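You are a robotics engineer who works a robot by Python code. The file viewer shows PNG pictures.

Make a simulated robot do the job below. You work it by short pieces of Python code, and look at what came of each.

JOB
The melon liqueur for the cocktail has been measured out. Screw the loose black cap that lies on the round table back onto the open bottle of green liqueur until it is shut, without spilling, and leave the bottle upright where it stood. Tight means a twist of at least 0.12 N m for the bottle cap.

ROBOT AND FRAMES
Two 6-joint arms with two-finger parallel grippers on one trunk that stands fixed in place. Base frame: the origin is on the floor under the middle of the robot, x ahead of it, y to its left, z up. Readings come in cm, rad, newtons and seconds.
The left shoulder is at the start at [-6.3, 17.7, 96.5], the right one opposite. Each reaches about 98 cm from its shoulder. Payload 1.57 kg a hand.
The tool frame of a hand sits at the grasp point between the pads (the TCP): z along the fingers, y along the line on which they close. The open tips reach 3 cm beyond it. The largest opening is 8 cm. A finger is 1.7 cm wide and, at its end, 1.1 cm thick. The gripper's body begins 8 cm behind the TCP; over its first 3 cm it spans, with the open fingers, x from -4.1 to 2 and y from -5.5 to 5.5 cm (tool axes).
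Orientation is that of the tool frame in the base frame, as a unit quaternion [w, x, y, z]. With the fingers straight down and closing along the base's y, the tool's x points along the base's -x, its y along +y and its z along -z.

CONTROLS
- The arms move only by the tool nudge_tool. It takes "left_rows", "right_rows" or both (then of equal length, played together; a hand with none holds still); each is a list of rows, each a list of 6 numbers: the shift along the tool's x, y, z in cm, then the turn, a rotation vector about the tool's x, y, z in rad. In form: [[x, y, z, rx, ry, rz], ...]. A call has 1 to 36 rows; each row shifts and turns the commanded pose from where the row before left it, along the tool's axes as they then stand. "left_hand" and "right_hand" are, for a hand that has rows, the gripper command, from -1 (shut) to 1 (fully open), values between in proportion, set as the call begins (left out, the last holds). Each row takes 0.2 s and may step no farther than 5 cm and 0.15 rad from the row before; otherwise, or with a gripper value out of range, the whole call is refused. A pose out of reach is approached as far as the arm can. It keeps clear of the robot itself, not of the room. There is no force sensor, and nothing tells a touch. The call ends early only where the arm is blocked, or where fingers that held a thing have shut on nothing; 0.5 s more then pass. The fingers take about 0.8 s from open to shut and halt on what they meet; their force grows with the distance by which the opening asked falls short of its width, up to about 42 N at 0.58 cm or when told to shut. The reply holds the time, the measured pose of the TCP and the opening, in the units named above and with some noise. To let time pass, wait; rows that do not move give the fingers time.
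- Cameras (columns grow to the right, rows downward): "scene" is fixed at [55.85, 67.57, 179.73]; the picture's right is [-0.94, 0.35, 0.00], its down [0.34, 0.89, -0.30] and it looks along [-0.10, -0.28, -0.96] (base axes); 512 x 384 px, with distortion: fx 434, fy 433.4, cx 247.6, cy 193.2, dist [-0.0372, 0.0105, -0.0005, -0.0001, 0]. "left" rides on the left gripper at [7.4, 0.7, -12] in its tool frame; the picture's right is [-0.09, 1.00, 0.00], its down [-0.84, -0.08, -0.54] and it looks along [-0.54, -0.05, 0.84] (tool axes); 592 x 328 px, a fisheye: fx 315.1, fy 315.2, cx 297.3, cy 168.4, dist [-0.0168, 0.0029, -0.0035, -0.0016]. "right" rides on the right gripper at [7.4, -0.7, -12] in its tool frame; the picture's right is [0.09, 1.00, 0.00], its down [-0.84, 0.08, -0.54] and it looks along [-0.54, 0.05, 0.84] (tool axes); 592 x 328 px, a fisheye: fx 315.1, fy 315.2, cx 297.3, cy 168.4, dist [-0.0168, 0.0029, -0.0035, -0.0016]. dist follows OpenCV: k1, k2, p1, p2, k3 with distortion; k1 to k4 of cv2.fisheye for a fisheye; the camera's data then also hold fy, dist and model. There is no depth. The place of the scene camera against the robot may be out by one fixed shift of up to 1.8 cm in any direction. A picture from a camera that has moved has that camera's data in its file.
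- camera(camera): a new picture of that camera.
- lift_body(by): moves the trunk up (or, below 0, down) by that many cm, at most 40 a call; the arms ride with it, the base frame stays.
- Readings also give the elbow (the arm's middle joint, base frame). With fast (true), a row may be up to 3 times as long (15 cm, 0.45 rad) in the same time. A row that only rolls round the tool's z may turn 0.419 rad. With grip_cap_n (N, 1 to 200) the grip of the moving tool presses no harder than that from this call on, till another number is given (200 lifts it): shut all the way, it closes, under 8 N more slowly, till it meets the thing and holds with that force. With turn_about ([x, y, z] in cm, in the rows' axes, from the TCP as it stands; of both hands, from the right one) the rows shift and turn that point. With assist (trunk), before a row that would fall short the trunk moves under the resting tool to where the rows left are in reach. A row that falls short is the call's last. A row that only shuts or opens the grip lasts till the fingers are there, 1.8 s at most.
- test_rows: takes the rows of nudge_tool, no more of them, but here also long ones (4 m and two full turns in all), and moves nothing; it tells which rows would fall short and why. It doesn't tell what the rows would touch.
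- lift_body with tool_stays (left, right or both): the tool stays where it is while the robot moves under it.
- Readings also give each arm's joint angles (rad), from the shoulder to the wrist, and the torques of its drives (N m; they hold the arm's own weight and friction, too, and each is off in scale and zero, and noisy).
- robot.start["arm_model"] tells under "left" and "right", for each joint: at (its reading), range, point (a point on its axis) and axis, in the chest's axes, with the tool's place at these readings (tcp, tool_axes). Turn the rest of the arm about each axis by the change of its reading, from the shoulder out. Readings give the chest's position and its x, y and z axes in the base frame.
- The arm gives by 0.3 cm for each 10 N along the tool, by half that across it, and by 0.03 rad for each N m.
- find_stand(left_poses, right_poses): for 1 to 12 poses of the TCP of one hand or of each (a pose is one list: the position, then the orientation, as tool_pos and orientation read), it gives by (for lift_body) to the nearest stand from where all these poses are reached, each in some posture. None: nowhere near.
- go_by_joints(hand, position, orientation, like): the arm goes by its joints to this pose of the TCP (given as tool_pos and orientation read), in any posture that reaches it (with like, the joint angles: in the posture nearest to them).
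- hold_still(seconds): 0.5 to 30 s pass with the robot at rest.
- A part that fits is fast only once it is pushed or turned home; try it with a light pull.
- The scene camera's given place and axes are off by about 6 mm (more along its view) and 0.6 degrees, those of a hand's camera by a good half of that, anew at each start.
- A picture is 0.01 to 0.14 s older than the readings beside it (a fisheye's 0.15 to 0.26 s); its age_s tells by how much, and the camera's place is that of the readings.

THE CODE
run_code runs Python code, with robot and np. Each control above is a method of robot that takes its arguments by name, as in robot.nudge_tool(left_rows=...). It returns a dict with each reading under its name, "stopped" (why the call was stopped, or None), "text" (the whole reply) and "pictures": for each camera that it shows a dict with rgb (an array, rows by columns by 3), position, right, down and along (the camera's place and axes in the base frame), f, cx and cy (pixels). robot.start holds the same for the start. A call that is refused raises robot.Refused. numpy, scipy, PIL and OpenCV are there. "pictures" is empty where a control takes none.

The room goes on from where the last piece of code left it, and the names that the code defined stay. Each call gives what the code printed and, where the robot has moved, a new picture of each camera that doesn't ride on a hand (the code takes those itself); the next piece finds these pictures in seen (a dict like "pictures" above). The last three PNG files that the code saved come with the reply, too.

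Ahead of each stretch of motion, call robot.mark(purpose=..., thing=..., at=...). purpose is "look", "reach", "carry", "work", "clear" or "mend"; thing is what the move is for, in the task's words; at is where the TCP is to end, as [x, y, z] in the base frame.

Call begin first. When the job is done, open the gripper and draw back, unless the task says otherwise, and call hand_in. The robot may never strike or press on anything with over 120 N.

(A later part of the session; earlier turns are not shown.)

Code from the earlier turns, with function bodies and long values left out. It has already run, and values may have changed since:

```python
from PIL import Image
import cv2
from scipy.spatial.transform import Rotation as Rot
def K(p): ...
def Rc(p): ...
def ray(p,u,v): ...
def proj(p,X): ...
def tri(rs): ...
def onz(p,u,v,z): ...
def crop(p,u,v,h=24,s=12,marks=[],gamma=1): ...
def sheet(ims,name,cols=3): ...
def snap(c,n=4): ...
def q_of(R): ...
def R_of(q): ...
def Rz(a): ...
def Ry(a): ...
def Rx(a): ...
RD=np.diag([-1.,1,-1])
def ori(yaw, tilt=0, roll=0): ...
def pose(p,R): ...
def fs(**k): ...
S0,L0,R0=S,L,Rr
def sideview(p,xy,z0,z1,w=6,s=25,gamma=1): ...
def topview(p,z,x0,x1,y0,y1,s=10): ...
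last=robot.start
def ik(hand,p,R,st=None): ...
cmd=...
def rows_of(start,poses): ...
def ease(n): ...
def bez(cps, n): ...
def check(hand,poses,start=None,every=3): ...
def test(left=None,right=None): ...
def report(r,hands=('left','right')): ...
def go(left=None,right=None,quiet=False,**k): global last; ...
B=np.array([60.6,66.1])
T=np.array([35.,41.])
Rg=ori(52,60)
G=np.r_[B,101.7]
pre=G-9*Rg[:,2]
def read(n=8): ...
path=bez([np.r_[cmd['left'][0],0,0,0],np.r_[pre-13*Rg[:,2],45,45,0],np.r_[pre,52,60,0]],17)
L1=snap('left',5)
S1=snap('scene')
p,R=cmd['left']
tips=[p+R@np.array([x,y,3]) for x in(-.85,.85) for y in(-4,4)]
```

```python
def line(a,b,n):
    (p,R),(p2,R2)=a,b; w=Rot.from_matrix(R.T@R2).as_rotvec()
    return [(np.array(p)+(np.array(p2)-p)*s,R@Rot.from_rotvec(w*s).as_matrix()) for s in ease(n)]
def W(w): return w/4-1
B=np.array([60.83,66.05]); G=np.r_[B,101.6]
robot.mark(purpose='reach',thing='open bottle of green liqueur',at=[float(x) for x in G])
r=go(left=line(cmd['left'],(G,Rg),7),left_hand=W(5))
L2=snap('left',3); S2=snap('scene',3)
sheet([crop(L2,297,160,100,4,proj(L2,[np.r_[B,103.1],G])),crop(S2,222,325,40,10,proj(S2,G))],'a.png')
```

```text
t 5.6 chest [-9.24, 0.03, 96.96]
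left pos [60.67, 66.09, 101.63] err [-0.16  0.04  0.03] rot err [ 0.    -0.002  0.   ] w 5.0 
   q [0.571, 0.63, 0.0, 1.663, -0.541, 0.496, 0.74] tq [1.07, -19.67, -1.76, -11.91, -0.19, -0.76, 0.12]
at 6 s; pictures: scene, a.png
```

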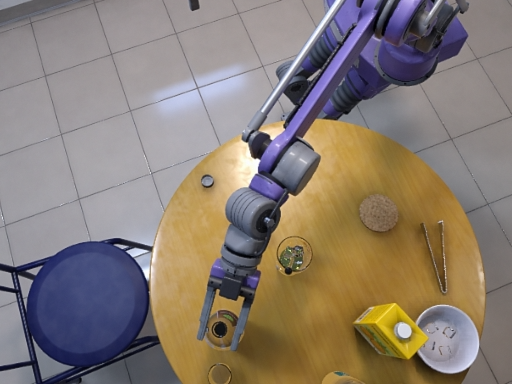

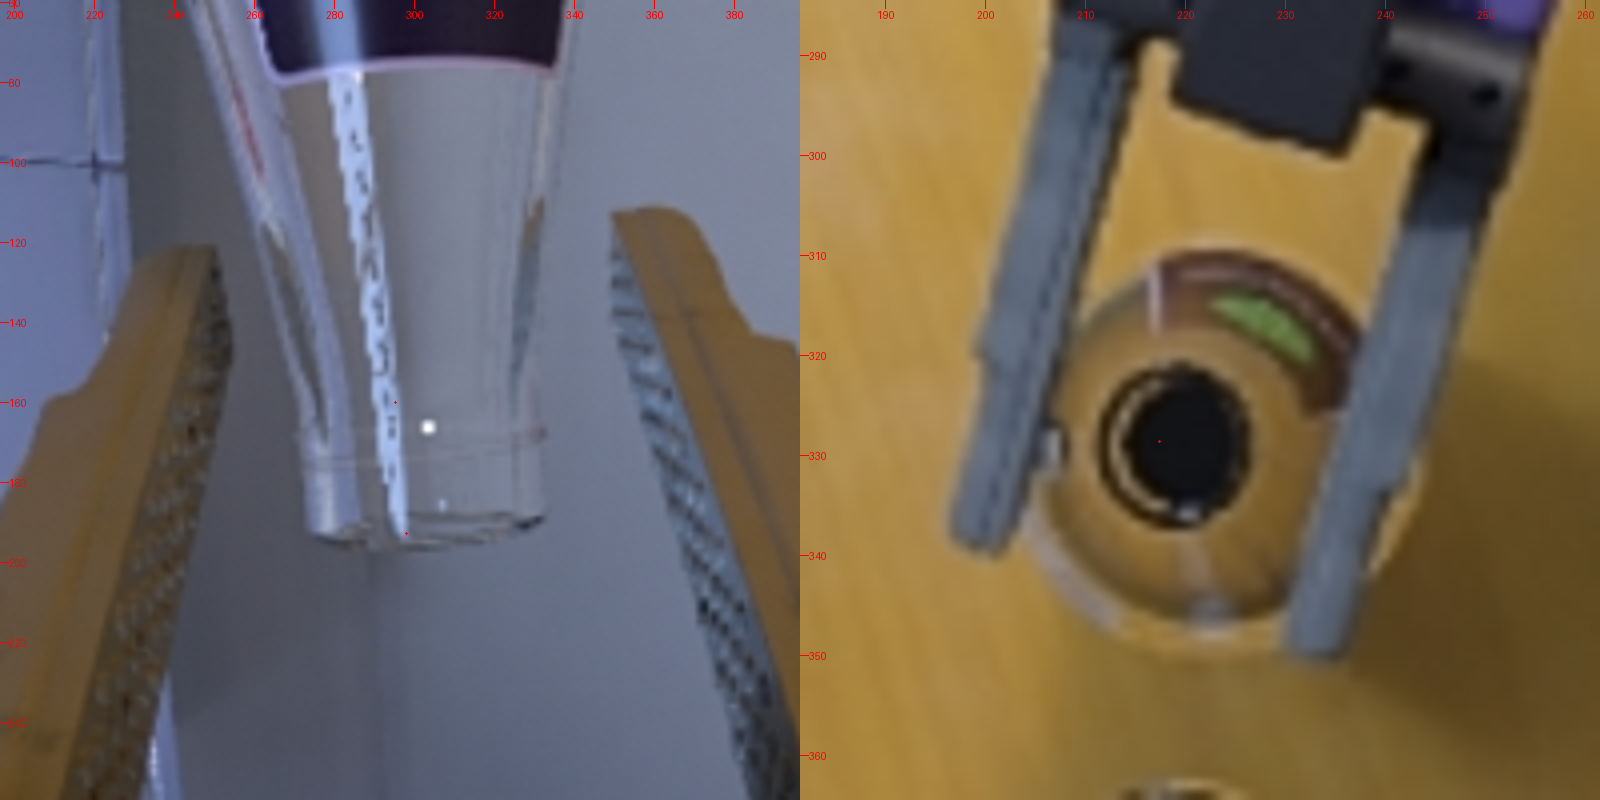

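```python
r=go(left=[tuple(cmd['left'])],left_hand=-1)
L3=snap('left',3)
robot.mark(purpose='carry',thing='open bottle of green liqueur',at=[float(T[0]),float(T[1]),101.6])
if r['left_gripper_width']>2.2:
    r=go(left=line(cmd['left'],(G+[0,0,2.0],Rg),4))
L4=snap('left',3)
sheet([crop(L3,297,130,100,4),crop(L4,297,130,100,4)],'a.png')
```

```text
t 6.4 chest [-9.23, 0.03, 96.96]
left pos [60.69, 66.06, 101.66] err [-0.14  0.01  0.06] rot err [ 0.002 -0.001  0.001] w 3.07 
   q [0.571, 0.63, 0.0, 1.662, -0.543, 0.496, 0.738] tq [2.24, -19.23, -1.88, -11.98, -0.22, -0.7, 0.17]
t 8.2 chest [-9.35, 0.11, 96.94]
left pos [60.75, 66.03, 103.69] err [-0.08 -0.02  0.09] rot err [-0.004  0.002 -0.   ] w 3.07 
   q [0.574, 0.616, 0.0, 1.604, -0.536, 0.496, 0.735] tq [1.8, -21.06, -1.83, -15.7, -0.93, -2.22, 0.17]
at 8 s; pictures: scene, a.png
```

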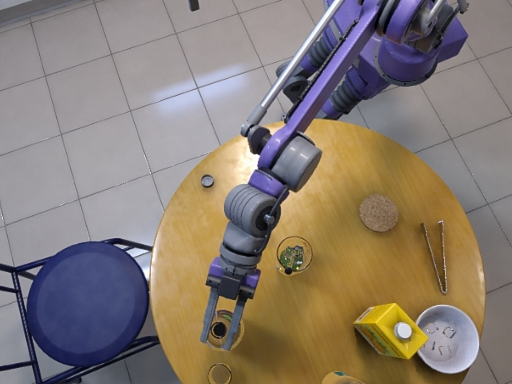

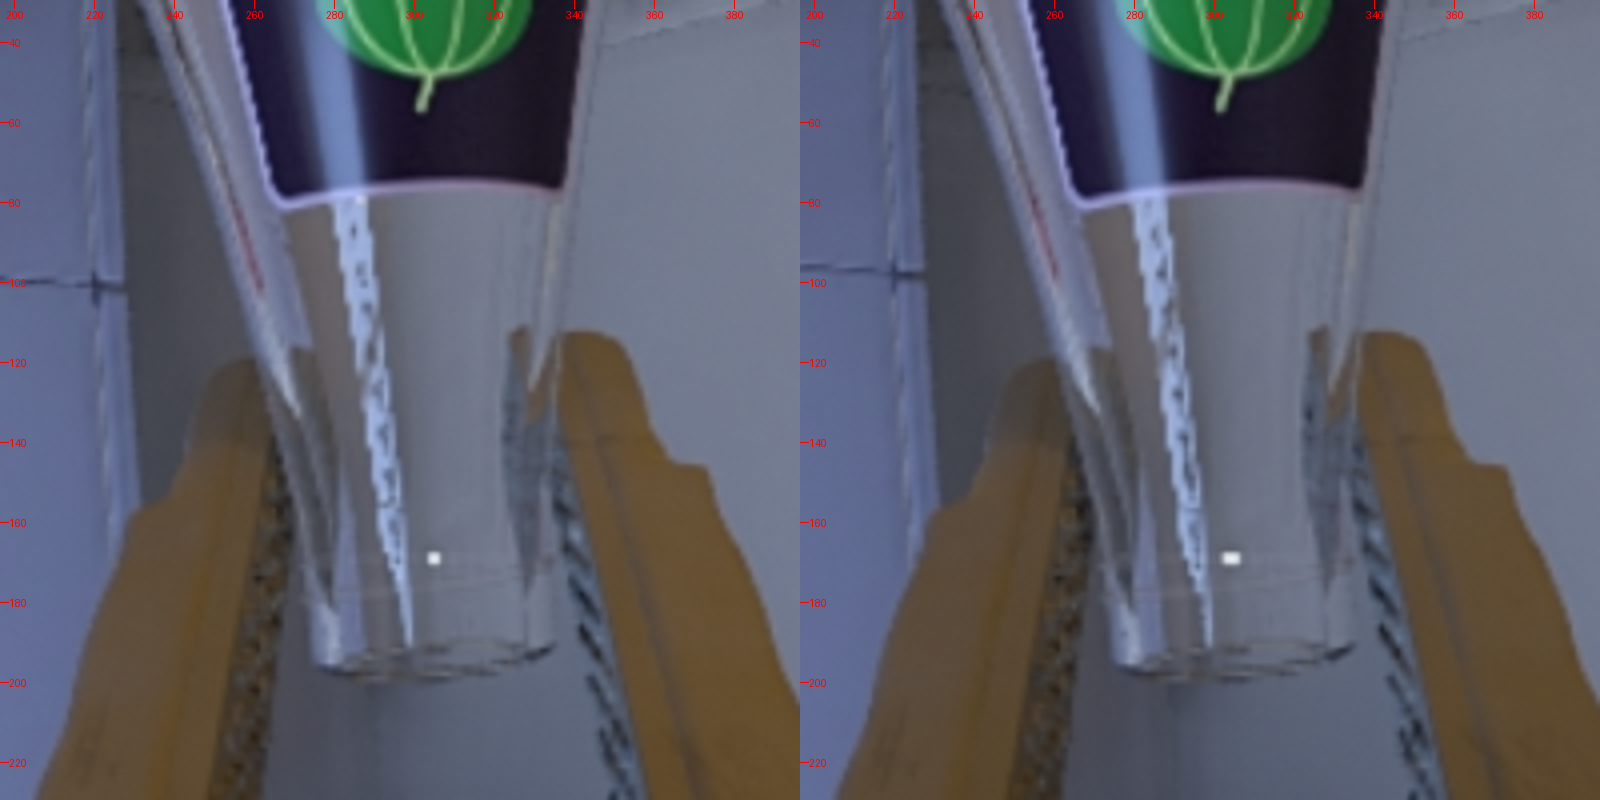

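```python
obs={'jigger':(49,46.1,2.3,84),'glass':(41.5,57,4.1,89),'stirrer':(44.6,60.2,1,93.5),'shot':(65,74.7,3,83)}
def clear(path,h=27.7):
    for n,(x,y,rr,z) in obs.items():
        print(n,round(min(np.hypot(max(0,np.hypot(p[0]-x,p[1]-y)-rr-3.9),max(0,p[2]-h-z)) for p,R in path),1))
cps=[np.r_[cmd['left'][0]],[61,65,118],[61,50,118],[54,40,117],[36,41,120],[35,41,115],[35,41,102.8]]
carry=bez([np.r_[c,52,60,0] for c in cps],32)
check('left',carry); clear(carry); test(left=carry)
```

```text
max step 2.72 0.0
0 [ 60.8  66.  103.8] [ 0.571  0.618  0.     1.597 -0.545  0.496  0.743]
3 [ 60.9  65.4 106.9] [ 0.566  0.593  0.     1.516 -0.552  0.498  0.751]
6 [ 60.7  62.8 111.4] [ 0.537  0.531  0.     1.413 -0.597  0.514  0.802]
9 [ 59.4  57.5 115. ] [ 0.47   0.405  0.     1.369 -0.688  0.555  0.907]
12 [ 56.   50.9 116.9] [ 0.384  0.214  0.     1.391 -0.784  0.612  1.023]
15 [ 50.1  45.4 117.4] [ 0.313 -0.01   0.     1.429 -0.849  0.664  1.104]
18 [ 43.4  42.3 116.6] [ 0.285 -0.224  0.     1.461 -0.873  0.685  1.134]
21 [ 38.2  41.2 114.2] [ 0.294 -0.376  0.     1.515 -0.866  0.679  1.125]
24 [ 35.7  41.  110.2] [ 0.306 -0.433  0.     1.629 -0.855  0.669  1.112]
27 [ 35.1  41.  105.7] [ 0.305 -0.409  0.     1.782 -0.856  0.67   1.113]
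30 [ 35.  41. 103.] [ 0.301 -0.37   0.     1.888 -0.86   0.673  1.117]
31 [ 35.   41.  102.8] [ 0.301 -0.367  0.     1.896 -0.86   0.673  1.117]
jigger 5.0
glass 6.4
stirrer 9.8
shot 2.7
every row is in reach
at 8 s; pictures: scene
```

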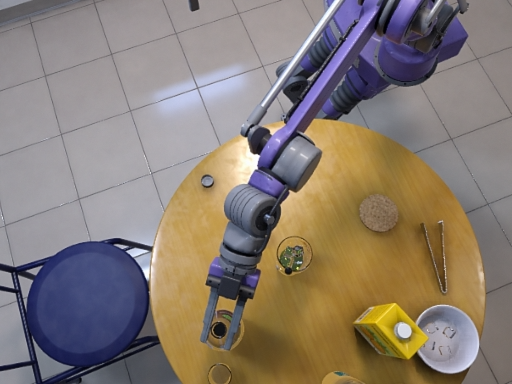

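```python
def shift(a,b,box=(10,90,262,335)):
    v0,v1,u0,u1=box
    t=a['rgb'][v0:v1,u0:u1]; s=b['rgb'][v0-10:v1+10,u0-10:u1+10]
    m=cv2.matchTemplate(s,t,cv2.TM_CCOEFF_NORMED); _,mx,_,loc=cv2.minMaxLoc(m); return loc[0]-10,loc[1]-10,mx
r=go(left=carry)
L5=snap('left',2); sh=shift(L4,L5); print(sh)
if not r['stopped'] and abs(sh[0])<=2 and abs(sh[1])<=3:
    r=go(left=line(cmd['left'],(np.r_[T,101.45],Rg),5))
L6=snap('left',3); R6=snap('right',3)
sheet([crop(L5,297,130,100,4),crop(L6,297,130,100,4)],'a.png')
Image.fromarray(R6['rgb']).resize((1184,656),Image.BICUBIC).save('b.png')
```

```text
t 14.8 chest [-9.37, 0.09, 96.94]
left pos [34.82, 41.01, 102.92] err [-0.18  0.01  0.12] rot err [-0.004  0.002 -0.   ] w 3.07 
   q [0.305, -0.374, 0.0, 1.89, -0.853, 0.67, 1.11] tq [-0.39, -4.53, -1.94, -14.69, -1.58, -1.31, 0.11]
(0, 0, 0.9421629905700684)
t 16.3 chest [-9.38, 0.08, 96.94]
left pos [34.96, 41.11, 101.69] err [-0.04  0.11  0.24] rot err [-0.002  0.002  0.001] w 3.07 
   q [0.305, -0.349, 0.0, 1.941, -0.853, 0.672, 1.11] tq [-1.45, -4.49, -1.84, -13.32, -1.57, -1.18, 0.19]
at 16 s; pictures: scene, a.png, b.png
```

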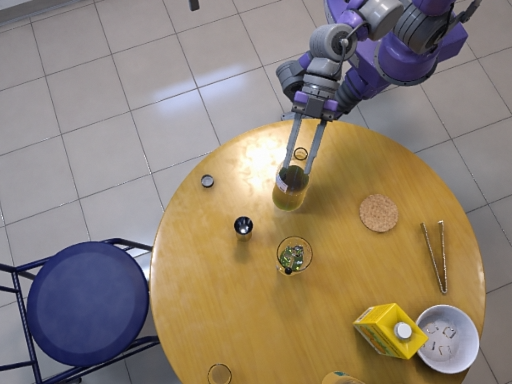

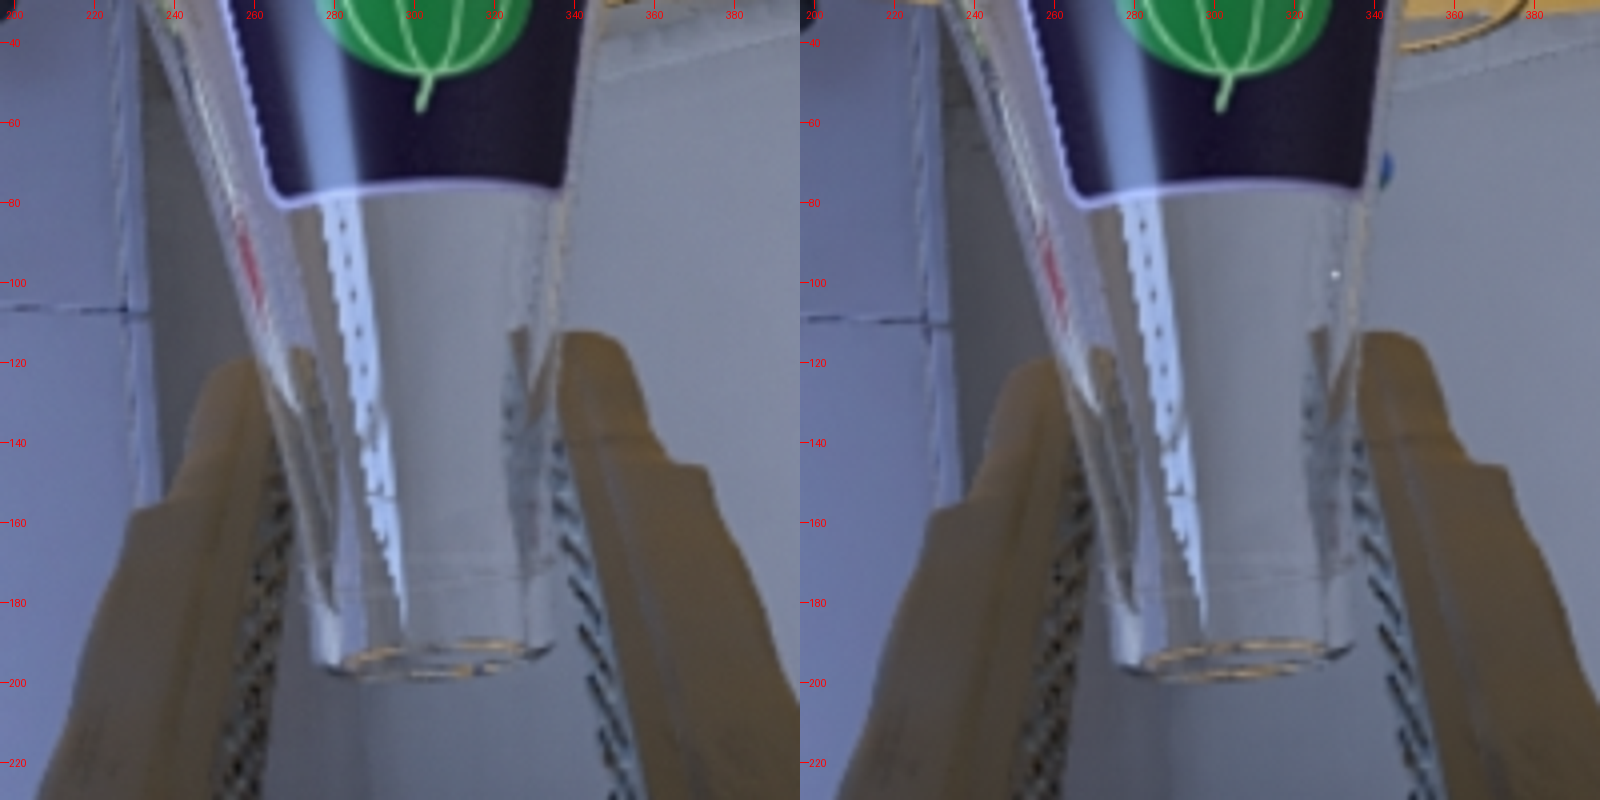

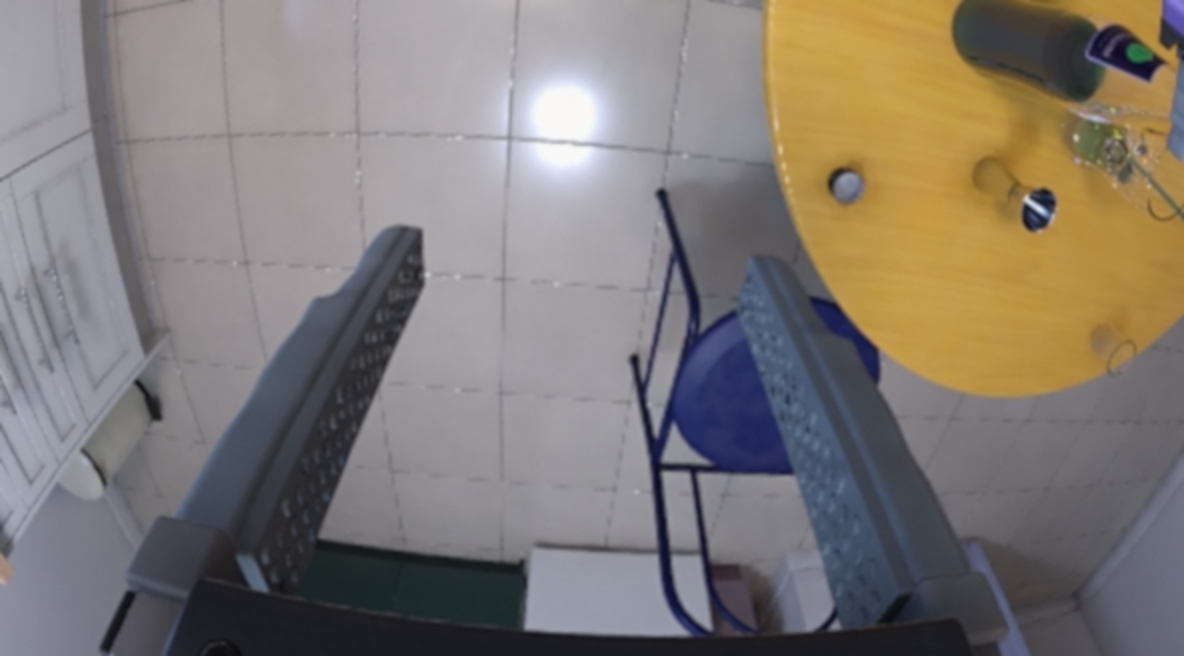

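```python
r=go(left=[(np.r_[T,101.25],Rg)])
robot.mark(purpose='clear',thing='open bottle of green liqueur',at=[34,39,109])
r=go(left=[tuple(cmd['left'])],left_hand=W(6))
L7=snap('left',3)
Cp=np.array([52.9,29.85])
path=bez([np.r_[cmd['left'][0],52,60,0],[32,37,114,52,60,0],[38,33,116,60,40,0],[53,30,108,90,0,0],[Cp[0],Cp[1],85,100,0,0]],21)
check('left',path,every=2); test(left=path)
def handpts(p,R,w):
    pts=[(x,s*(w/2+t),z) for x in(-.85,.85) for s in(-1,1) for t in(0,1.3) for z in np.arange(-8,3.1,1)]
    pts+=[(x,y,z) for x in(-4.1,2) for y in(-5.5,0,5.5) for z in(-8,-11,-16)]
    pts+=[(x,y,z) for x in(5,10) for y in(-3,3) for z in(-9.5,-15)]
    return p+np.array(pts)@R.T
def rb(z): return np.interp(z,[74,91,94,96,98,100,102,104],[3.9,3.9,3.4,2.7,2.1,1.6,1.35,1.35])
def dbottle(p,R,w,xy,top=103.3):
    X=handpts(p,R,w); return np.min(np.hypot(np.maximum(0,np.linalg.norm(X[:,:2]-xy,axis=1)-rb(X[:,2])),np.maximum(0,X[:,2]-top)))
print([round(dbottle(p,R,6,T),1) for p,R in path])
sheet([crop(L2,297,130,100,4),crop(L7,297,130,100,4)],'a.png')
```

```text
t 16.9 chest [-9.28, 0.04, 97.07]
left pos [34.95, 41.01, 101.76] err [-0.05  0.01  0.51] rot err [ 0.002 -0.    -0.   ] w 3.07 
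   q [0.302, -0.351, 0.0, 1.944, -0.86, 0.672, 1.117] tq [-1.1, -5.97, -1.89, -10.39, -0.39, -0.5, 0.21]
t 18.2 chest [-9.29, 0.03, 97.06]
left pos [34.93, 41.02, 101.43] err [-0.07  0.02  0.18] rot err [ 0.002 -0.003 -0.002] w 6.01 
   q [0.304, -0.344, 0.0, 1.955, -0.859, 0.67, 1.115] tq [-1.02, -5.02, -1.8, -10.56, -0.32, -0.57, 0.1]
max step 3.7 0.141
0 [ 34.9  40.9 101.6] [ 0.299 -0.345  0.     1.951 -0.86   0.675  1.118]
2 [ 34.5  40.1 103.9] [ 0.28  -0.407  0.     1.847 -0.867  0.694  1.133]
4 [ 34.4  38.7 107.2] [ 0.237 -0.456  0.     1.694 -0.858  0.755  1.154]
6 [ 35.4  36.9 110.2] [ 0.176 -0.42   0.     1.554 -0.801  0.875  1.173]
8 [ 38.1  35.  111.4] [ 0.129 -0.278  0.     1.46  -0.674  1.034  1.193]
10 [ 42.1  33.1 110. ] [ 0.127 -0.065  0.     1.415 -0.485  1.192  1.227]
12 [ 46.5  31.6 106. ] [ 0.158  0.154  0.     1.432 -0.276  1.315  1.29 ]
14 [50.1 30.6 99.8] [ 0.191  0.324  0.     1.53  -0.102  1.385  1.376]
16 [52.2 30.1 92.9] [ 0.209  0.44   0.     1.682 -0.001  1.409  1.457]
18 [52.9 29.9 87.3] [0.212 0.517 0.    1.819 0.032 1.413 1.512]
20 [52.9 29.8 85. ] [0.211 0.547 0.    1.875 0.034 1.413 1.532]
every row is in reach
[np.float64(1.5), np.float64(1.5), np.float64(1.5), np.float64(1.3), np.float64(1.8), np.float64(3.1), np.float64(4.4), np.float64(5.1), np.float64(5.5), np.float64(5.7), np.float64(6.4), np.float64(7.2), np.float64(8.9), np.float64(10.8), np.float64(11.7), np.float64(11.8), np.float64(12.2), np.float64(11.9), np.float64(11.3), np.float64(10.8), np.float64(10.7)]
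at 18 s; pictures: scene, a.png
```

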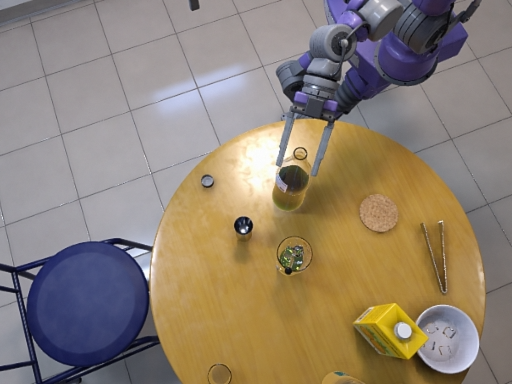

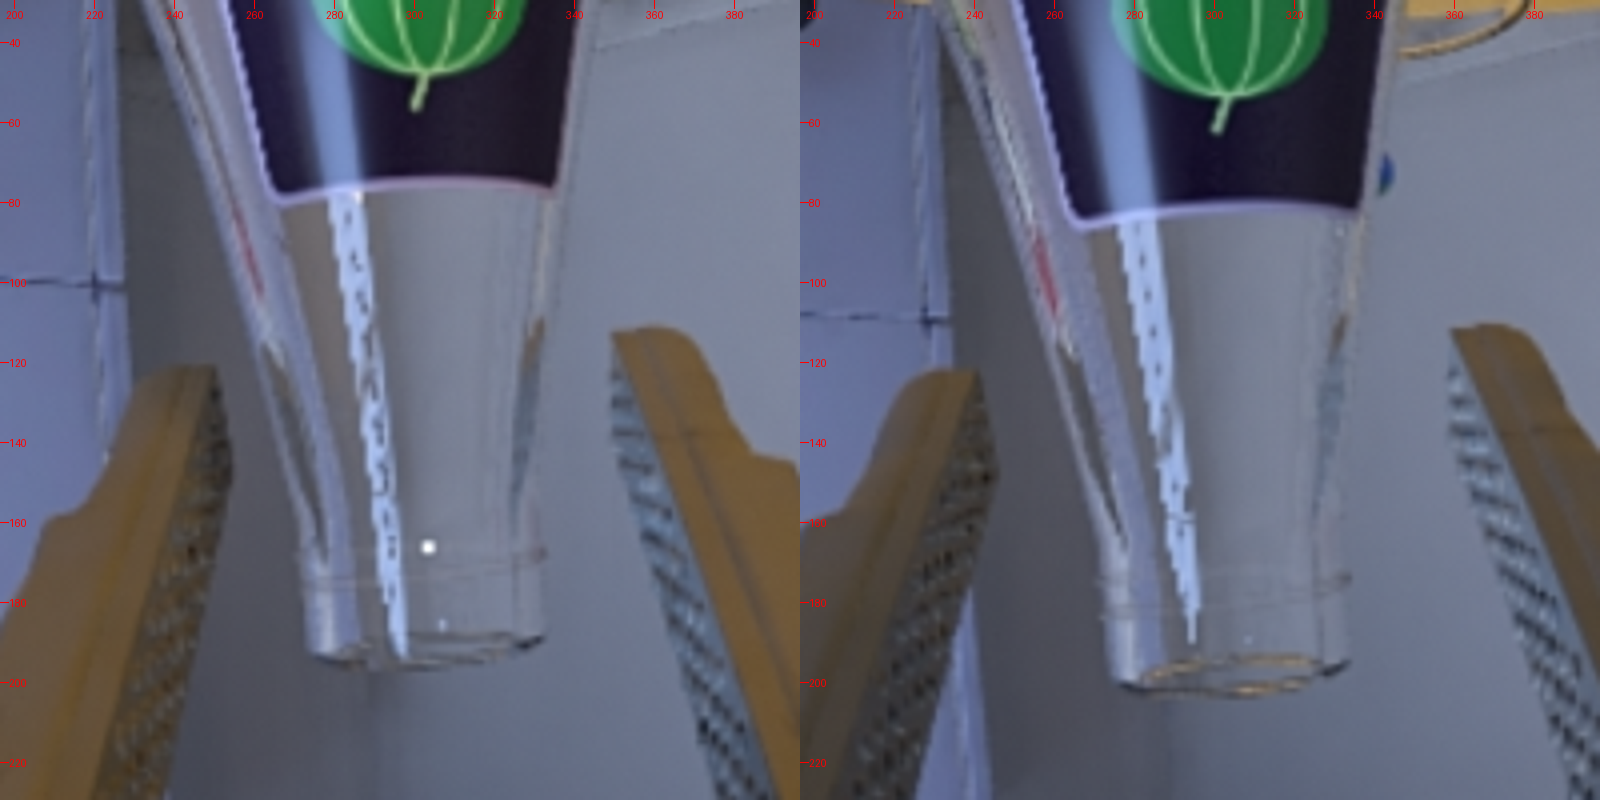

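```python
robot.mark(purpose='reach',thing='loose black cap',at=[52.9,29.85,77.3])
r=go(left=path)
L8=snap('left',6); R8=snap('right',4); S8=snap('scene',4)
Image.fromarray(L8['rgb']).resize((1184,656),Image.BICUBIC).save('a.png')
uv=proj(L8,np.r_[Cp,75.3]); print(uv)
sheet([crop(L8,*uv[0],35,12,uv,gamma=.7)],'b.png')
Image.fromarray(R8['rgb']).resize((1184,656),Image.BICUBIC).save('c.png')
```

```text
t 22.8 chest [-9.3, 0.03, 97.06]
left pos [52.89, 29.75, 85.08] err [-0.01 -0.1   0.08] rot err [ 0.002 -0.001 -0.006] w 6.01 
   q [0.209, 0.543, 0.0, 1.876, 0.033, 1.41, 1.527] tq [-0.58, -17.79, -1.82, -10.49, 0.1, -0.17, 0.11]
[[297.963  92.317]]
at 23 s; pictures: scene, a.png, b.png, c.png
```

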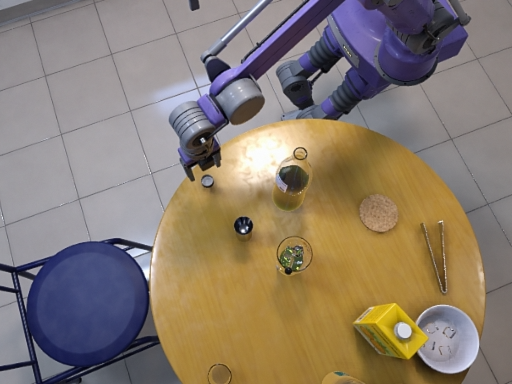

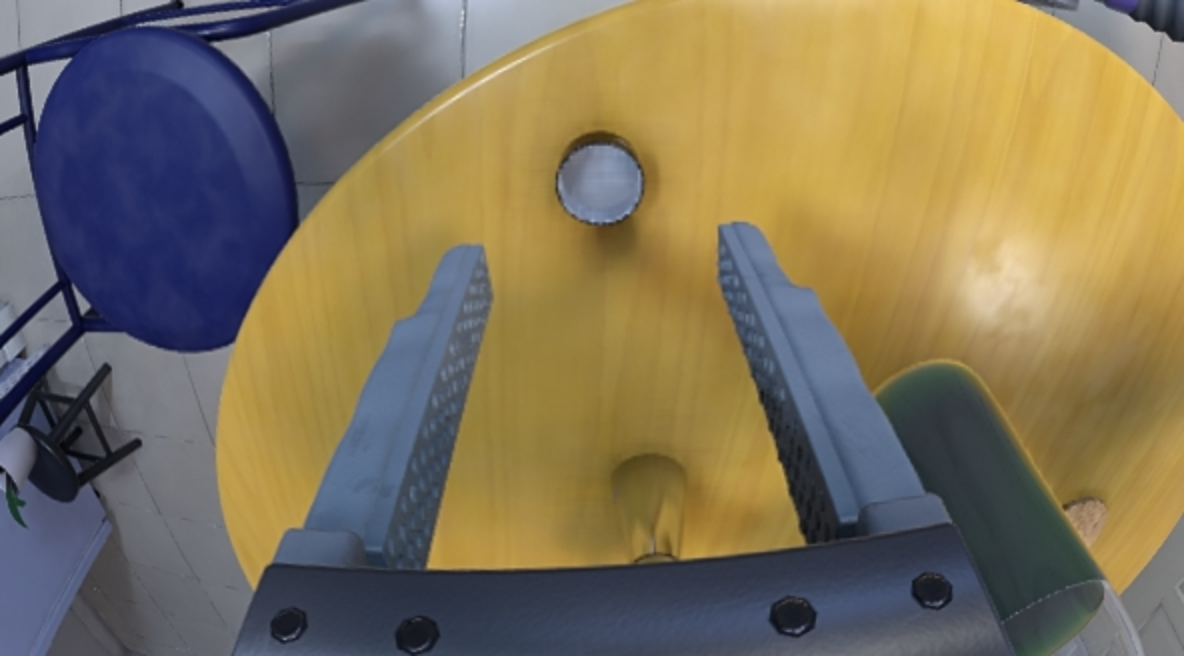

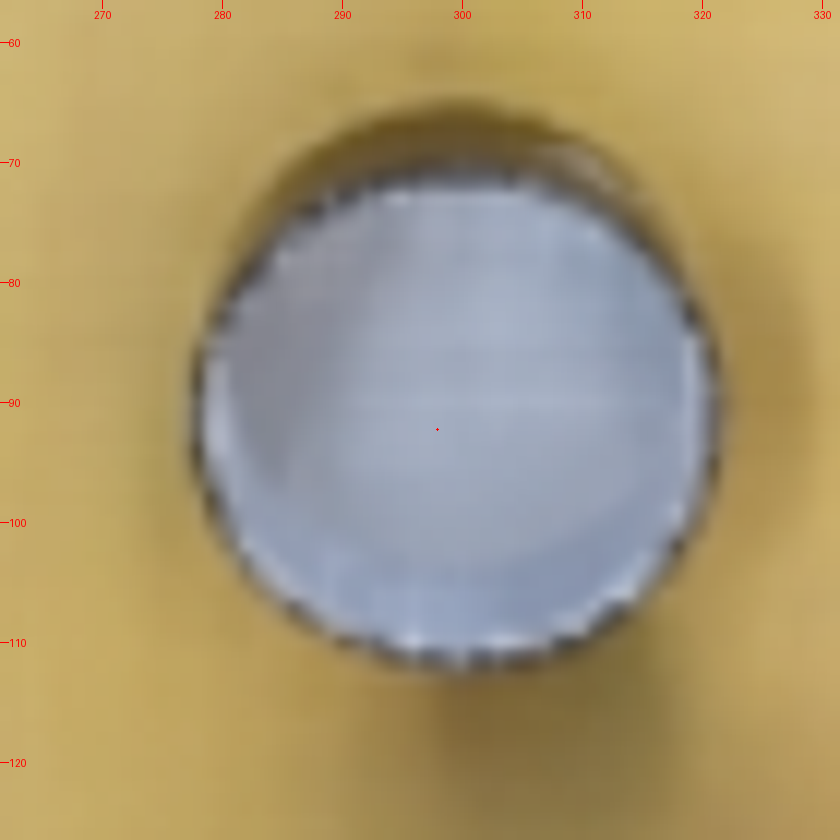

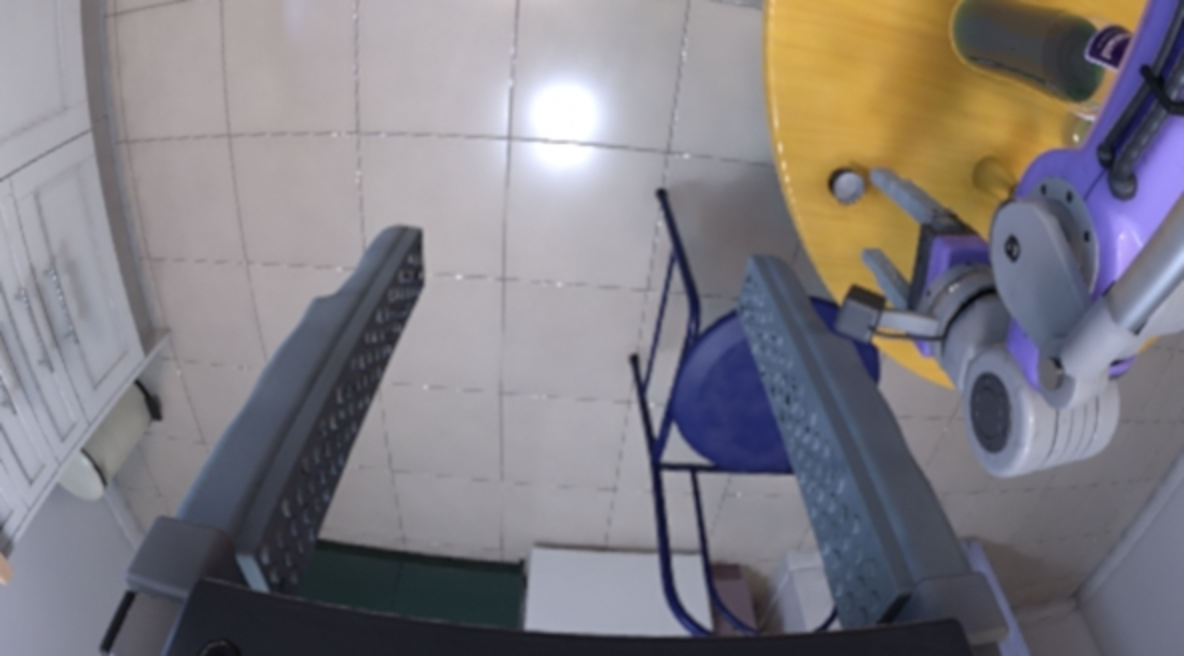

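```python
print(tri([ray(S0,206.9,180.0),ray(L0,269,109.3),ray(R0,423.8,93.5),ray(L8,299.65,91.2)]))
print(tri([ray(L0,269,109.3),ray(L8,299.65,91.2)]))
def circ(c,r,n=36,R=np.eye(3)):
    a=np.linspace(0,2*np.pi,n,endpoint=False); return np.array(c)+np.c_[r*np.cos(a),r*np.sin(a),0*a]@R.T
def fitc(X):
    A=np.c_[2*X[:,:2],np.ones(len(X))]; s=np.linalg.lstsq(A,(X[:,:2]**2).sum(1),rcond=None)[0]; return s[:2],np.sqrt(s[2]+s[:2]@s[:2])
for z in(75,75.5,76):
    c,rr=fitc(np.array([onz(L8,u,v,z) for u,v in[(277.3,91.5),(322,90.5),(299.3,69.8),(300,112.6)]])); print(z,c,rr,[proj(L8,circ(np.r_[c,z-h],rr))[:,1].min().round(1) for h in(1.2,1.5,1.8,2.1)])
p=np.array(last['left_tool_pos']);R=R_of(last['left_orientation'])
tips=[p+R@np.array([x,y,3]) for x in(-.85,.85) for y in(-3,3,-4.1,4.1)]
sheet([crop(R8,432,112,32,12,proj(R8,tips)),crop(S8,203,170,24,16,proj(S8,tips)),crop(S8,300,155,16,24,proj(S8,circ([35.0,41.05,103.15],1.3)))],'a.png',2)
for H in ([29,31],[28,33],[27,35],[30,33],[26,37],[25,34]):
    print(H,'R',ik('right',np.r_[H,108],ori(215)),fs(right_poses=[pose(np.r_[H,109],ori(215)),pose(np.r_[H,105],ori(0))]))
    for yw in (-10,-25,-40):
        print('   L',yw,ik('left',np.r_[H,100.2],ori(yw,85,180)),fs(left_poses=[pose(np.r_[H,100.2],ori(yw,85,180))]))
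```

```text
(array([52.952, 29.981, 75.024]), [0.29, 0.34, 0.11, 0.22])
(array([52.891, 29.74 , 75.624]), [0.13, 0.13])
75 [52.772 29.895] 1.659803200453134 [np.float64(66.1), np.float64(65.1), np.float64(64.2), np.float64(63.3)]
75.5 [52.788 29.724] 1.622131770574272 [np.float64(66.0), np.float64(65.0), np.float64(64.0), np.float64(63.1)]
76 [52.804 29.553] 1.584460340695342 [np.float64(65.9), np.float64(64.9), np.float64(63.9), np.float64(63.0)]
[29, 31] R [-1.025  0.497  0.     1.299 -0.138  1.487 -2.721] by: None
   L -10 [ 0.933 -0.201  0.     2.531  1.651  1.109  1.507] by: None
   L -25 [ 1.003 -0.023  0.     2.554  1.63   1.439  1.495] by: 0.0
   L -40 [1.004 0.114 0.    2.515 1.608 1.7   1.472] by: 0.0
[28, 33] R [-1.058  0.545  0.     1.278 -0.141  1.492 -2.689] by: None
   L -10 [ 1.022 -0.147  0.     2.558  1.648  1.197  1.515] by: 0.0
   L -25 [1.072 0.02  0.    2.563 1.63  1.507 1.499] by: 0.0
   L -40 [1.061 0.149 0.    2.515 1.608 1.756 1.474] by: 0.0
[27, 35] R [-1.089  0.599  0.     1.25  -0.143  1.496 -2.658] by: None
   L -10 [ 1.101 -0.092  0.     2.581  1.646  1.276  1.521] by: 0.0
   L -25 [1.134 0.063 0.    2.569 1.63  1.569 1.503] by: 0.0
   L -40 [1.114 0.186 0.    2.512 1.608 1.809 1.476] by: 0.0
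[30, 33] R [-1.029  0.593  0.     1.237 -0.138  1.488 -2.718] by: None
   L -10 [ 0.95  -0.125  0.     2.546  1.65   1.125  1.509] by: 0.0
   L -25 [1.012 0.034 0.    2.544 1.63  1.447 1.495] by: 0.0
   L -40 [1.011 0.163 0.    2.494 1.608 1.707 1.472] by: 0.0
[26, 37] R [-1.118  0.661  0.     1.213 -0.145  1.501 -2.629] by: None
   L -10 [ 1.173 -0.038  0.     2.598  1.644  1.347  1.527] by: 0.0
   L -25 [1.19  0.107 0.    2.571 1.63  1.626 1.506] by: 0.0
   L -40 [1.162 0.224 0.    2.507 1.609 1.858 1.478] by: 0.0
[25, 34] R [-1.111  0.519  0.     1.308 -0.145  1.499 -2.636] by: None
   L -10 [ 1.161 -0.137  0.     2.59   1.644  1.336  1.526] by: 0.0
   L -25 [1.183 0.031 0.    2.591 1.63  1.619 1.506] by: 0.0
   L -40 [1.154 0.155 0.    2.54  1.609 1.849 1.478] by: 0.0
at 23 s; pictures: scene, a.png
```

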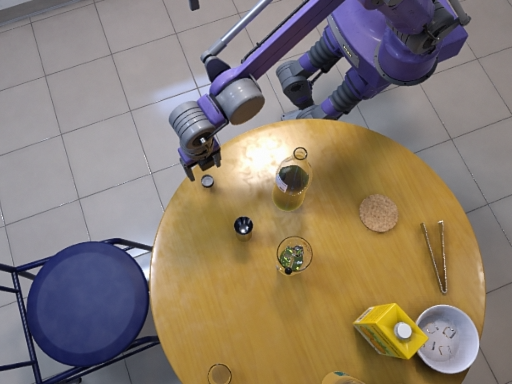

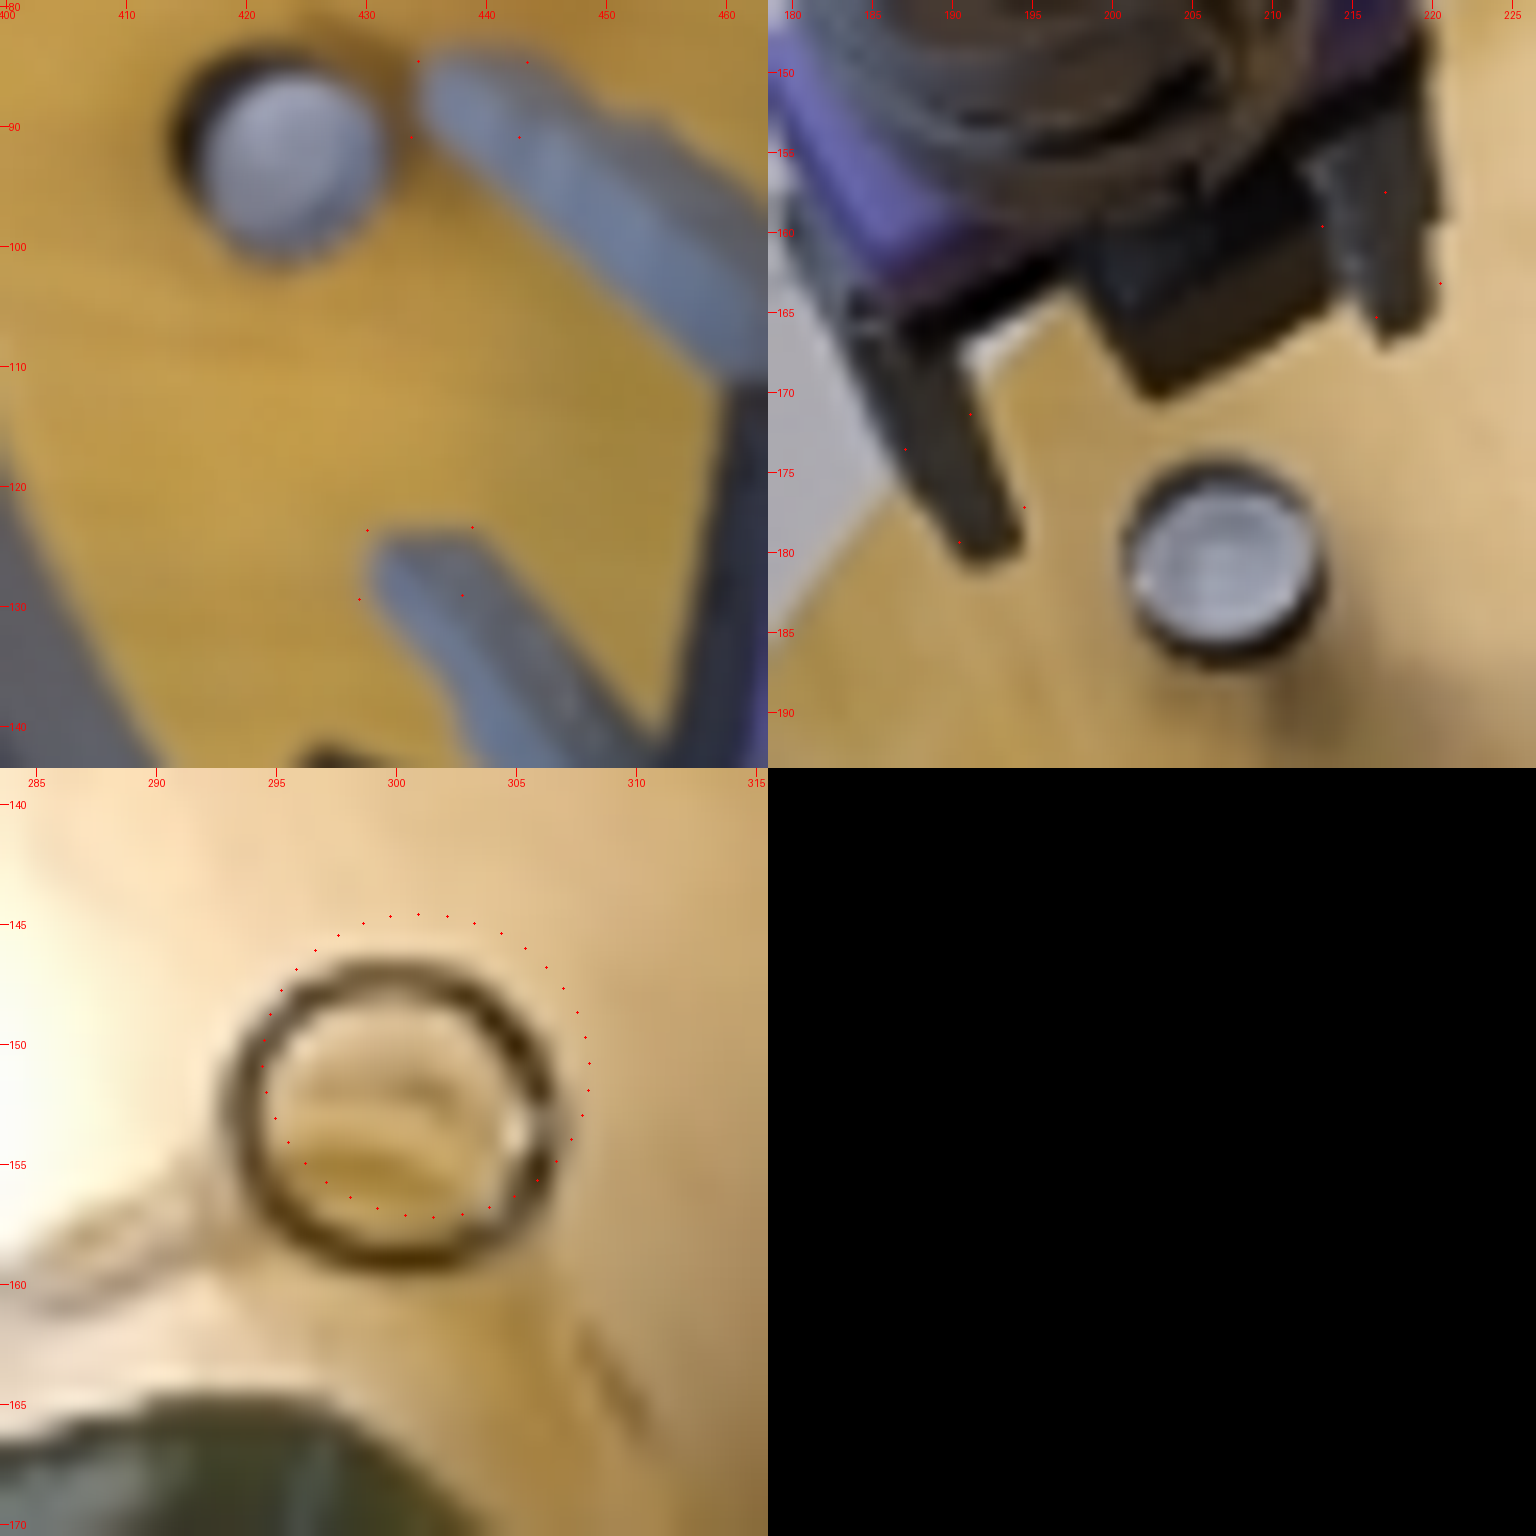

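```python
print(tri([ray(S0,206.9,178.0),ray(L0,269,109.3),ray(R0,423.6,93.5),ray(L8,297.7,89.7)]))
Cp=np.array([52.88,29.68])
X=np.array([47.,8,112])   # handover centre
RLh=ori(-90,90,180); RRh=Rx(90)@RD
print(RLh,RRh)
H=np.array([29.,33])
r0=tuple(cmd['right'])
Rn=ori(-5,85,180); Rh=ori(-25,85,180)
lk=[(np.r_[Cp,77.5],ori(100)),([52,30,104],ori(95)),(X+[0,10,0],RLh),(X+[0,2.6,0],RLh),(X+[-3,12,0],RLh),([35,41,109],Rn),(np.r_[T,100.2],Rn),(np.r_[H,101.5],Rh),(np.r_[H,100.2],Rh)]
rk=[r0,([46,-8,113],Rx(70)@RD),(X+[0,-7,0],RRh),(X+[0,-2.2,0],RRh),(X+[0,-2.2,0],RRh),([42,5,113],ori(70)),([38,15,113],ori(150)),([35,22,113],ori(200)),(np.r_[H,109],ori(222))]
for yw in (222,110,0,-100):
    lk.append(lk[-1]); rk.append((np.r_[H,105.3],ori(yw)))
check('left',lk,every=1);check('right',rk,every=1)
test(left=lk,right=rk)
test(left=lk[:11],right=rk[:11])
```

```text
(array([52.906, 29.799, 75.327]), [0.12, 0.19, 0.13, 0.15])
[[ 0. -1.  0.]
 [-0. -0. -1.]
 [ 1.  0. -0.]] [[-1.  0.  0.]
 [ 0.  0.  1.]
 [ 0.  1. -0.]]
max step 26.52 1.573
0 [52.9 29.7 77.5] [0.204 0.663 0.    2.052 0.033 1.413 1.539]
1 [ 52  30 104] [0.229 0.399 0.    1.355 0.037 1.414 1.426]
2 [ 47.  18. 112.] [0.418 0.424 0.    1.809 1.571 1.989 1.409]
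3 [ 47.   10.6 112. ] [0.289 0.351 0.    1.84  1.571 1.86  1.409]
4 [ 44.  20. 112.] [0.476 0.377 0.    1.846 1.571 2.046 1.409]
5 [ 35  41 109] [ 0.979 -0.197  0.     2.114  1.655  1.068  1.516]
6 [ 35.   41.  100.2] [0.941 0.075 0.    2.513 1.656 1.03  1.513]
7 [ 29.   33.  101.5] [ 1.048 -0.029  0.     2.484  1.63   1.483  1.498]
8 [ 29.   33.  100.2] [1.041 0.027 0.    2.554 1.63  1.477 1.497]
9 [ 29.   33.  100.2] [1.041 0.027 0.    2.554 1.63  1.477 1.497]
10 [ 29.   33.  100.2] [1.041 0.027 0.    2.554 1.63  1.477 1.497]
11 [ 29.   33.  100.2] [1.041 0.027 0.    2.554 1.63  1.477 1.497]
12 [ 29.   33.  100.2] [1.041 0.027 0.    2.554 1.63  1.477 1.497]
max step 13.79 1.955
0 [ 44.8   5.3 116.4] [-0.483  0.397  0.     0.974 -0.075  1.428  0.488]
1 [ 46  -8 113] [ 0.227  0.218  0.     1.617  1.222  1.729 -0.229]
2 [ 47.   1. 112.] [ 0.067  0.294  0.     1.861  1.571  1.638 -0.161]
3 [ 47.    5.8 112. ] [-0.028  0.291  0.     1.862  1.571  1.542 -0.161]
4 [ 47.    5.8 112. ] [-0.028  0.291  0.     1.862  1.571  1.542 -0.161]
5 [ 42   5 113] [-0.499  0.239  0.     1.17  -0.078  1.429 -0.717]
6 [ 38  15 113] [-0.715  0.315  0.     1.168 -0.106  1.449 -1.897]
7 [ 35  22 113] [-0.853  0.414  0.     1.143 -0.122  1.465 -2.632]
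8 [ 29.  33. 109.] [-1.045  0.58   0.     1.218 -0.14   1.49  -2.824]
9 [ 29.   33.  105.3] [-1.037  0.548  0.     1.358 -0.139  1.489 -2.832]
10 [ 29.   33.  105.3] [-1.037  0.548  0.     1.358 -0.139  1.489 -0.877]
11 [ 29.   33.  105.3] [-1.037  0.548  0.     1.358 -0.139  1.489  1.042]
12 [ 29.   33.  105.3] [-1.037  0.548  0.     1.358 -0.139  1.489  2.788]
left hand would fall short: row 5 (row 5: joint 5 at its end (1 is at the shoulder); short by 2.1 cm and 0.0 rad; another posture of the arm reaches the last pose; with assist the robot looks for a place from which the rows are in reach)
left hand would fall short: row 5 (row 5: joint 5 at its end (1 is at the shoulder); short by 2.1 cm and 0.0 rad; another posture of the arm reaches the last pose; with assist the robot looks for a place from which the rows are in reach)
at 23 s; pictures: scene
```

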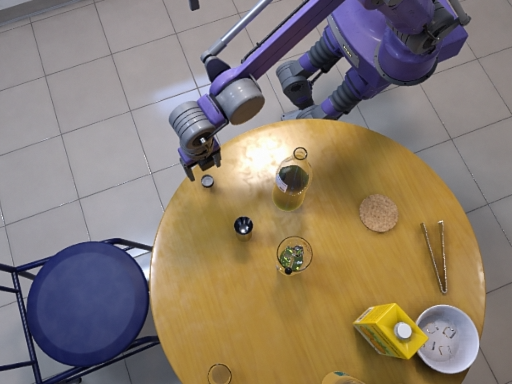

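```python
X=np.array([46.,8,115])
RLh=ori(-78,90,180); RRh=Rz(12)@Rx(90)@RD; ax=RLh[:,2]
lk=[(np.r_[Cp,77.5],ori(100)),([52,30,104],ori(95)),(X-8*ax,RLh),(X-2.6*ax,RLh),(X-9*ax,RLh),([35,41,109],Rn),(np.r_[T,100.2],Rn),(np.r_[H,101.5],Rh),(np.r_[H,100.2],Rh)]
rk=[r0,([46,-8,113],Rx(70)@RD),(X+7*ax,RRh),(X+2.2*ax,RRh),(X+2.2*ax,RRh),([42,5,113],ori(70)),([38,15,113],ori(150)),([35,22,113],ori(200)),(np.r_[H,109],ori(222))]
for yw in (222,110,0,-100):
    lk.append(lk[-1]); rk.append((np.r_[H,105.3],ori(yw)))
lk+=[lk[-1],lk[-1],([35,38,114],ori(-15,85,180)),([55,45,115],Rn),(np.r_[B,112],Rn),(np.r_[B,100.2],Rn)]
rk+=[(np.r_[H,110],ori(-100))]+[([38,5,116],ori(-60))]*5
check('left',lk,every=1);check('right',rk,every=1)
test(left=lk[:13],right=rk[:13])
test(left=lk[:9]+lk[14:],right=rk[:9]+[([38,5,116],ori(200))]*5)
```

```text
max step 26.55 1.575
0 [52.9 29.7 77.5] [0.204 0.663 0.    2.052 0.033 1.413 1.539]
1 [ 52  30 104] [0.229 0.399 0.    1.355 0.037 1.414 1.426]
2 [ 44.3  15.8 115. ] [0.433 0.184 0.    1.831 1.605 1.797 1.421]
3 [ 45.5  10.5 115. ] [0.318 0.157 0.    1.831 1.604 1.682 1.417]
4 [ 44.1  16.8 115. ] [0.453 0.19  0.    1.831 1.605 1.817 1.421]
5 [ 35  41 109] [ 0.979 -0.197  0.     2.114  1.655  1.068  1.516]
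6 [ 35.   41.  100.2] [0.941 0.075 0.    2.513 1.656 1.03  1.513]
7 [ 29.   33.  101.5] [ 1.048 -0.029  0.     2.484  1.63   1.483  1.498]
8 [ 29.   33.  100.2] [1.041 0.027 0.    2.554 1.63  1.477 1.497]
9 [ 29.   33.  100.2] [1.041 0.027 0.    2.554 1.63  1.477 1.497]
10 [ 29.   33.  100.2] [1.041 0.027 0.    2.554 1.63  1.477 1.497]
11 [ 29.   33.  100.2] [1.041 0.027 0.    2.554 1.63  1.477 1.497]
12 [ 29.   33.  100.2] [1.041 0.027 0.    2.554 1.63  1.477 1.497]
13 [ 29.   33.  100.2] [1.041 0.027 0.    2.554 1.63  1.477 1.497]
14 [ 29.   33.  100.2] [1.041 0.027 0.    2.554 1.63  1.477 1.497]
15 [ 35  38 114] [ 0.997 -0.26   0.     1.92   1.643  1.259  1.507]
16 [ 55  45 115] [0.686 0.157 0.    1.809 1.676 0.775 1.482]
17 [ 60.8  66.  112. ] [0.875 0.767 0.    1.581 1.66  0.964 1.506]
18 [ 60.8  66.  100.2] [0.853 0.878 0.    1.865 1.662 0.943 1.503]
max step 30.02 1.955
0 [ 44.8   5.3 116.4] [-0.483  0.397  0.     0.974 -0.075  1.428  0.488]
1 [ 46  -8 113] [ 0.227  0.218  0.     1.617  1.222  1.729 -0.229]
2 [ 47.5   1.2 115. ] [ 0.05   0.398  0.     1.7    1.536  1.827 -0.167]
3 [ 46.5   5.8 115. ] [-0.036  0.369  0.     1.717  1.537  1.741 -0.164]
4 [ 46.5   5.8 115. ] [-0.036  0.369  0.     1.717  1.537  1.741 -0.164]
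5 [ 42   5 113] [-0.499  0.239  0.     1.17  -0.078  1.429 -0.717]
6 [ 38  15 113] [-0.715  0.315  0.     1.168 -0.106  1.449 -1.897]
7 [ 35  22 113] [-0.853  0.414  0.     1.143 -0.122  1.465 -2.632]
8 [ 29.  33. 109.] [-1.045  0.58   0.     1.218 -0.14   1.49  -2.824]
9 [ 29.   33.  105.3] [-1.037  0.548  0.     1.358 -0.139  1.489 -2.832]
10 [ 29.   33.  105.3] [-1.037  0.548  0.     1.358 -0.139  1.489 -0.877]
11 [ 29.   33.  105.3] [-1.037  0.548  0.     1.358 -0.139  1.489  1.042]
12 [ 29.   33.  105.3] [-1.037  0.548  0.     1.358 -0.139  1.489  2.788]
13 [ 29.  33. 110.] [-1.048  0.594  0.     1.175 -0.14   1.49   2.799]
14 [ 38   5 116] [-0.548  0.149  0.     1.111 -0.085  1.433  1.601]
15 [ 38   5 116] [-0.548  0.149  0.     1.111 -0.085  1.433  1.601]
16 [ 38   5 116] [-0.548  0.149  0.     1.111 -0.085  1.433  1.601]
17 [ 38   5 116] [-0.548  0.149  0.     1.111 -0.085  1.433  1.601]
18 [ 38   5 116] [-0.548  0.149  0.     1.111 -0.085  1.433  1.601]
every row is in reach
every row is in reach
at 23 s; pictures: scene
```

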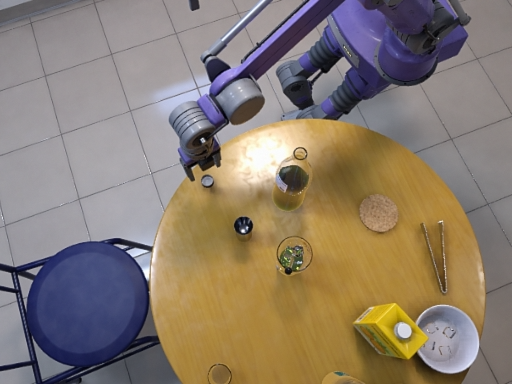

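```python
Cp=np.array([52.89,29.78])
robot.mark(purpose='reach',thing='loose black cap',at=[52.89,29.78,77.35])
r=go(left=line(cmd['left'],(np.r_[Cp,77.35],ori(100)),7),left_hand=W(4.4))
L9=snap('left',6); R9=snap('right',4); S9=snap('scene',4)
p=np.array(last['left_tool_pos']);R=R_of(last['left_orientation'])
tips=[p+R@np.array([x,y,3]) for x in(-.85,.85) for y in(-2.2,2.2)]
sheet([crop(L9,298,132,65,7,proj(L9,np.r_[tips,circ(np.r_[Cp,75.5],1.62)]),gamma=.7),crop(R9,424,94,28,16,proj(R9,tips))],'a.png',2)
```

```text
t 24.7 chest [-9.29, 0.03, 97.06]
left pos [52.84, 29.79, 77.53] err [-0.05  0.01  0.18] rot err [ 0.002 -0.004  0.002] w 4.41 
   q [0.206, 0.66, 0.0, 2.049, 0.033, 1.41, 1.539] tq [-1.14, -17.83, -1.94, -9.19, 0.08, -0.19, 0.13]
at 25 s; pictures: scene, a.png
```

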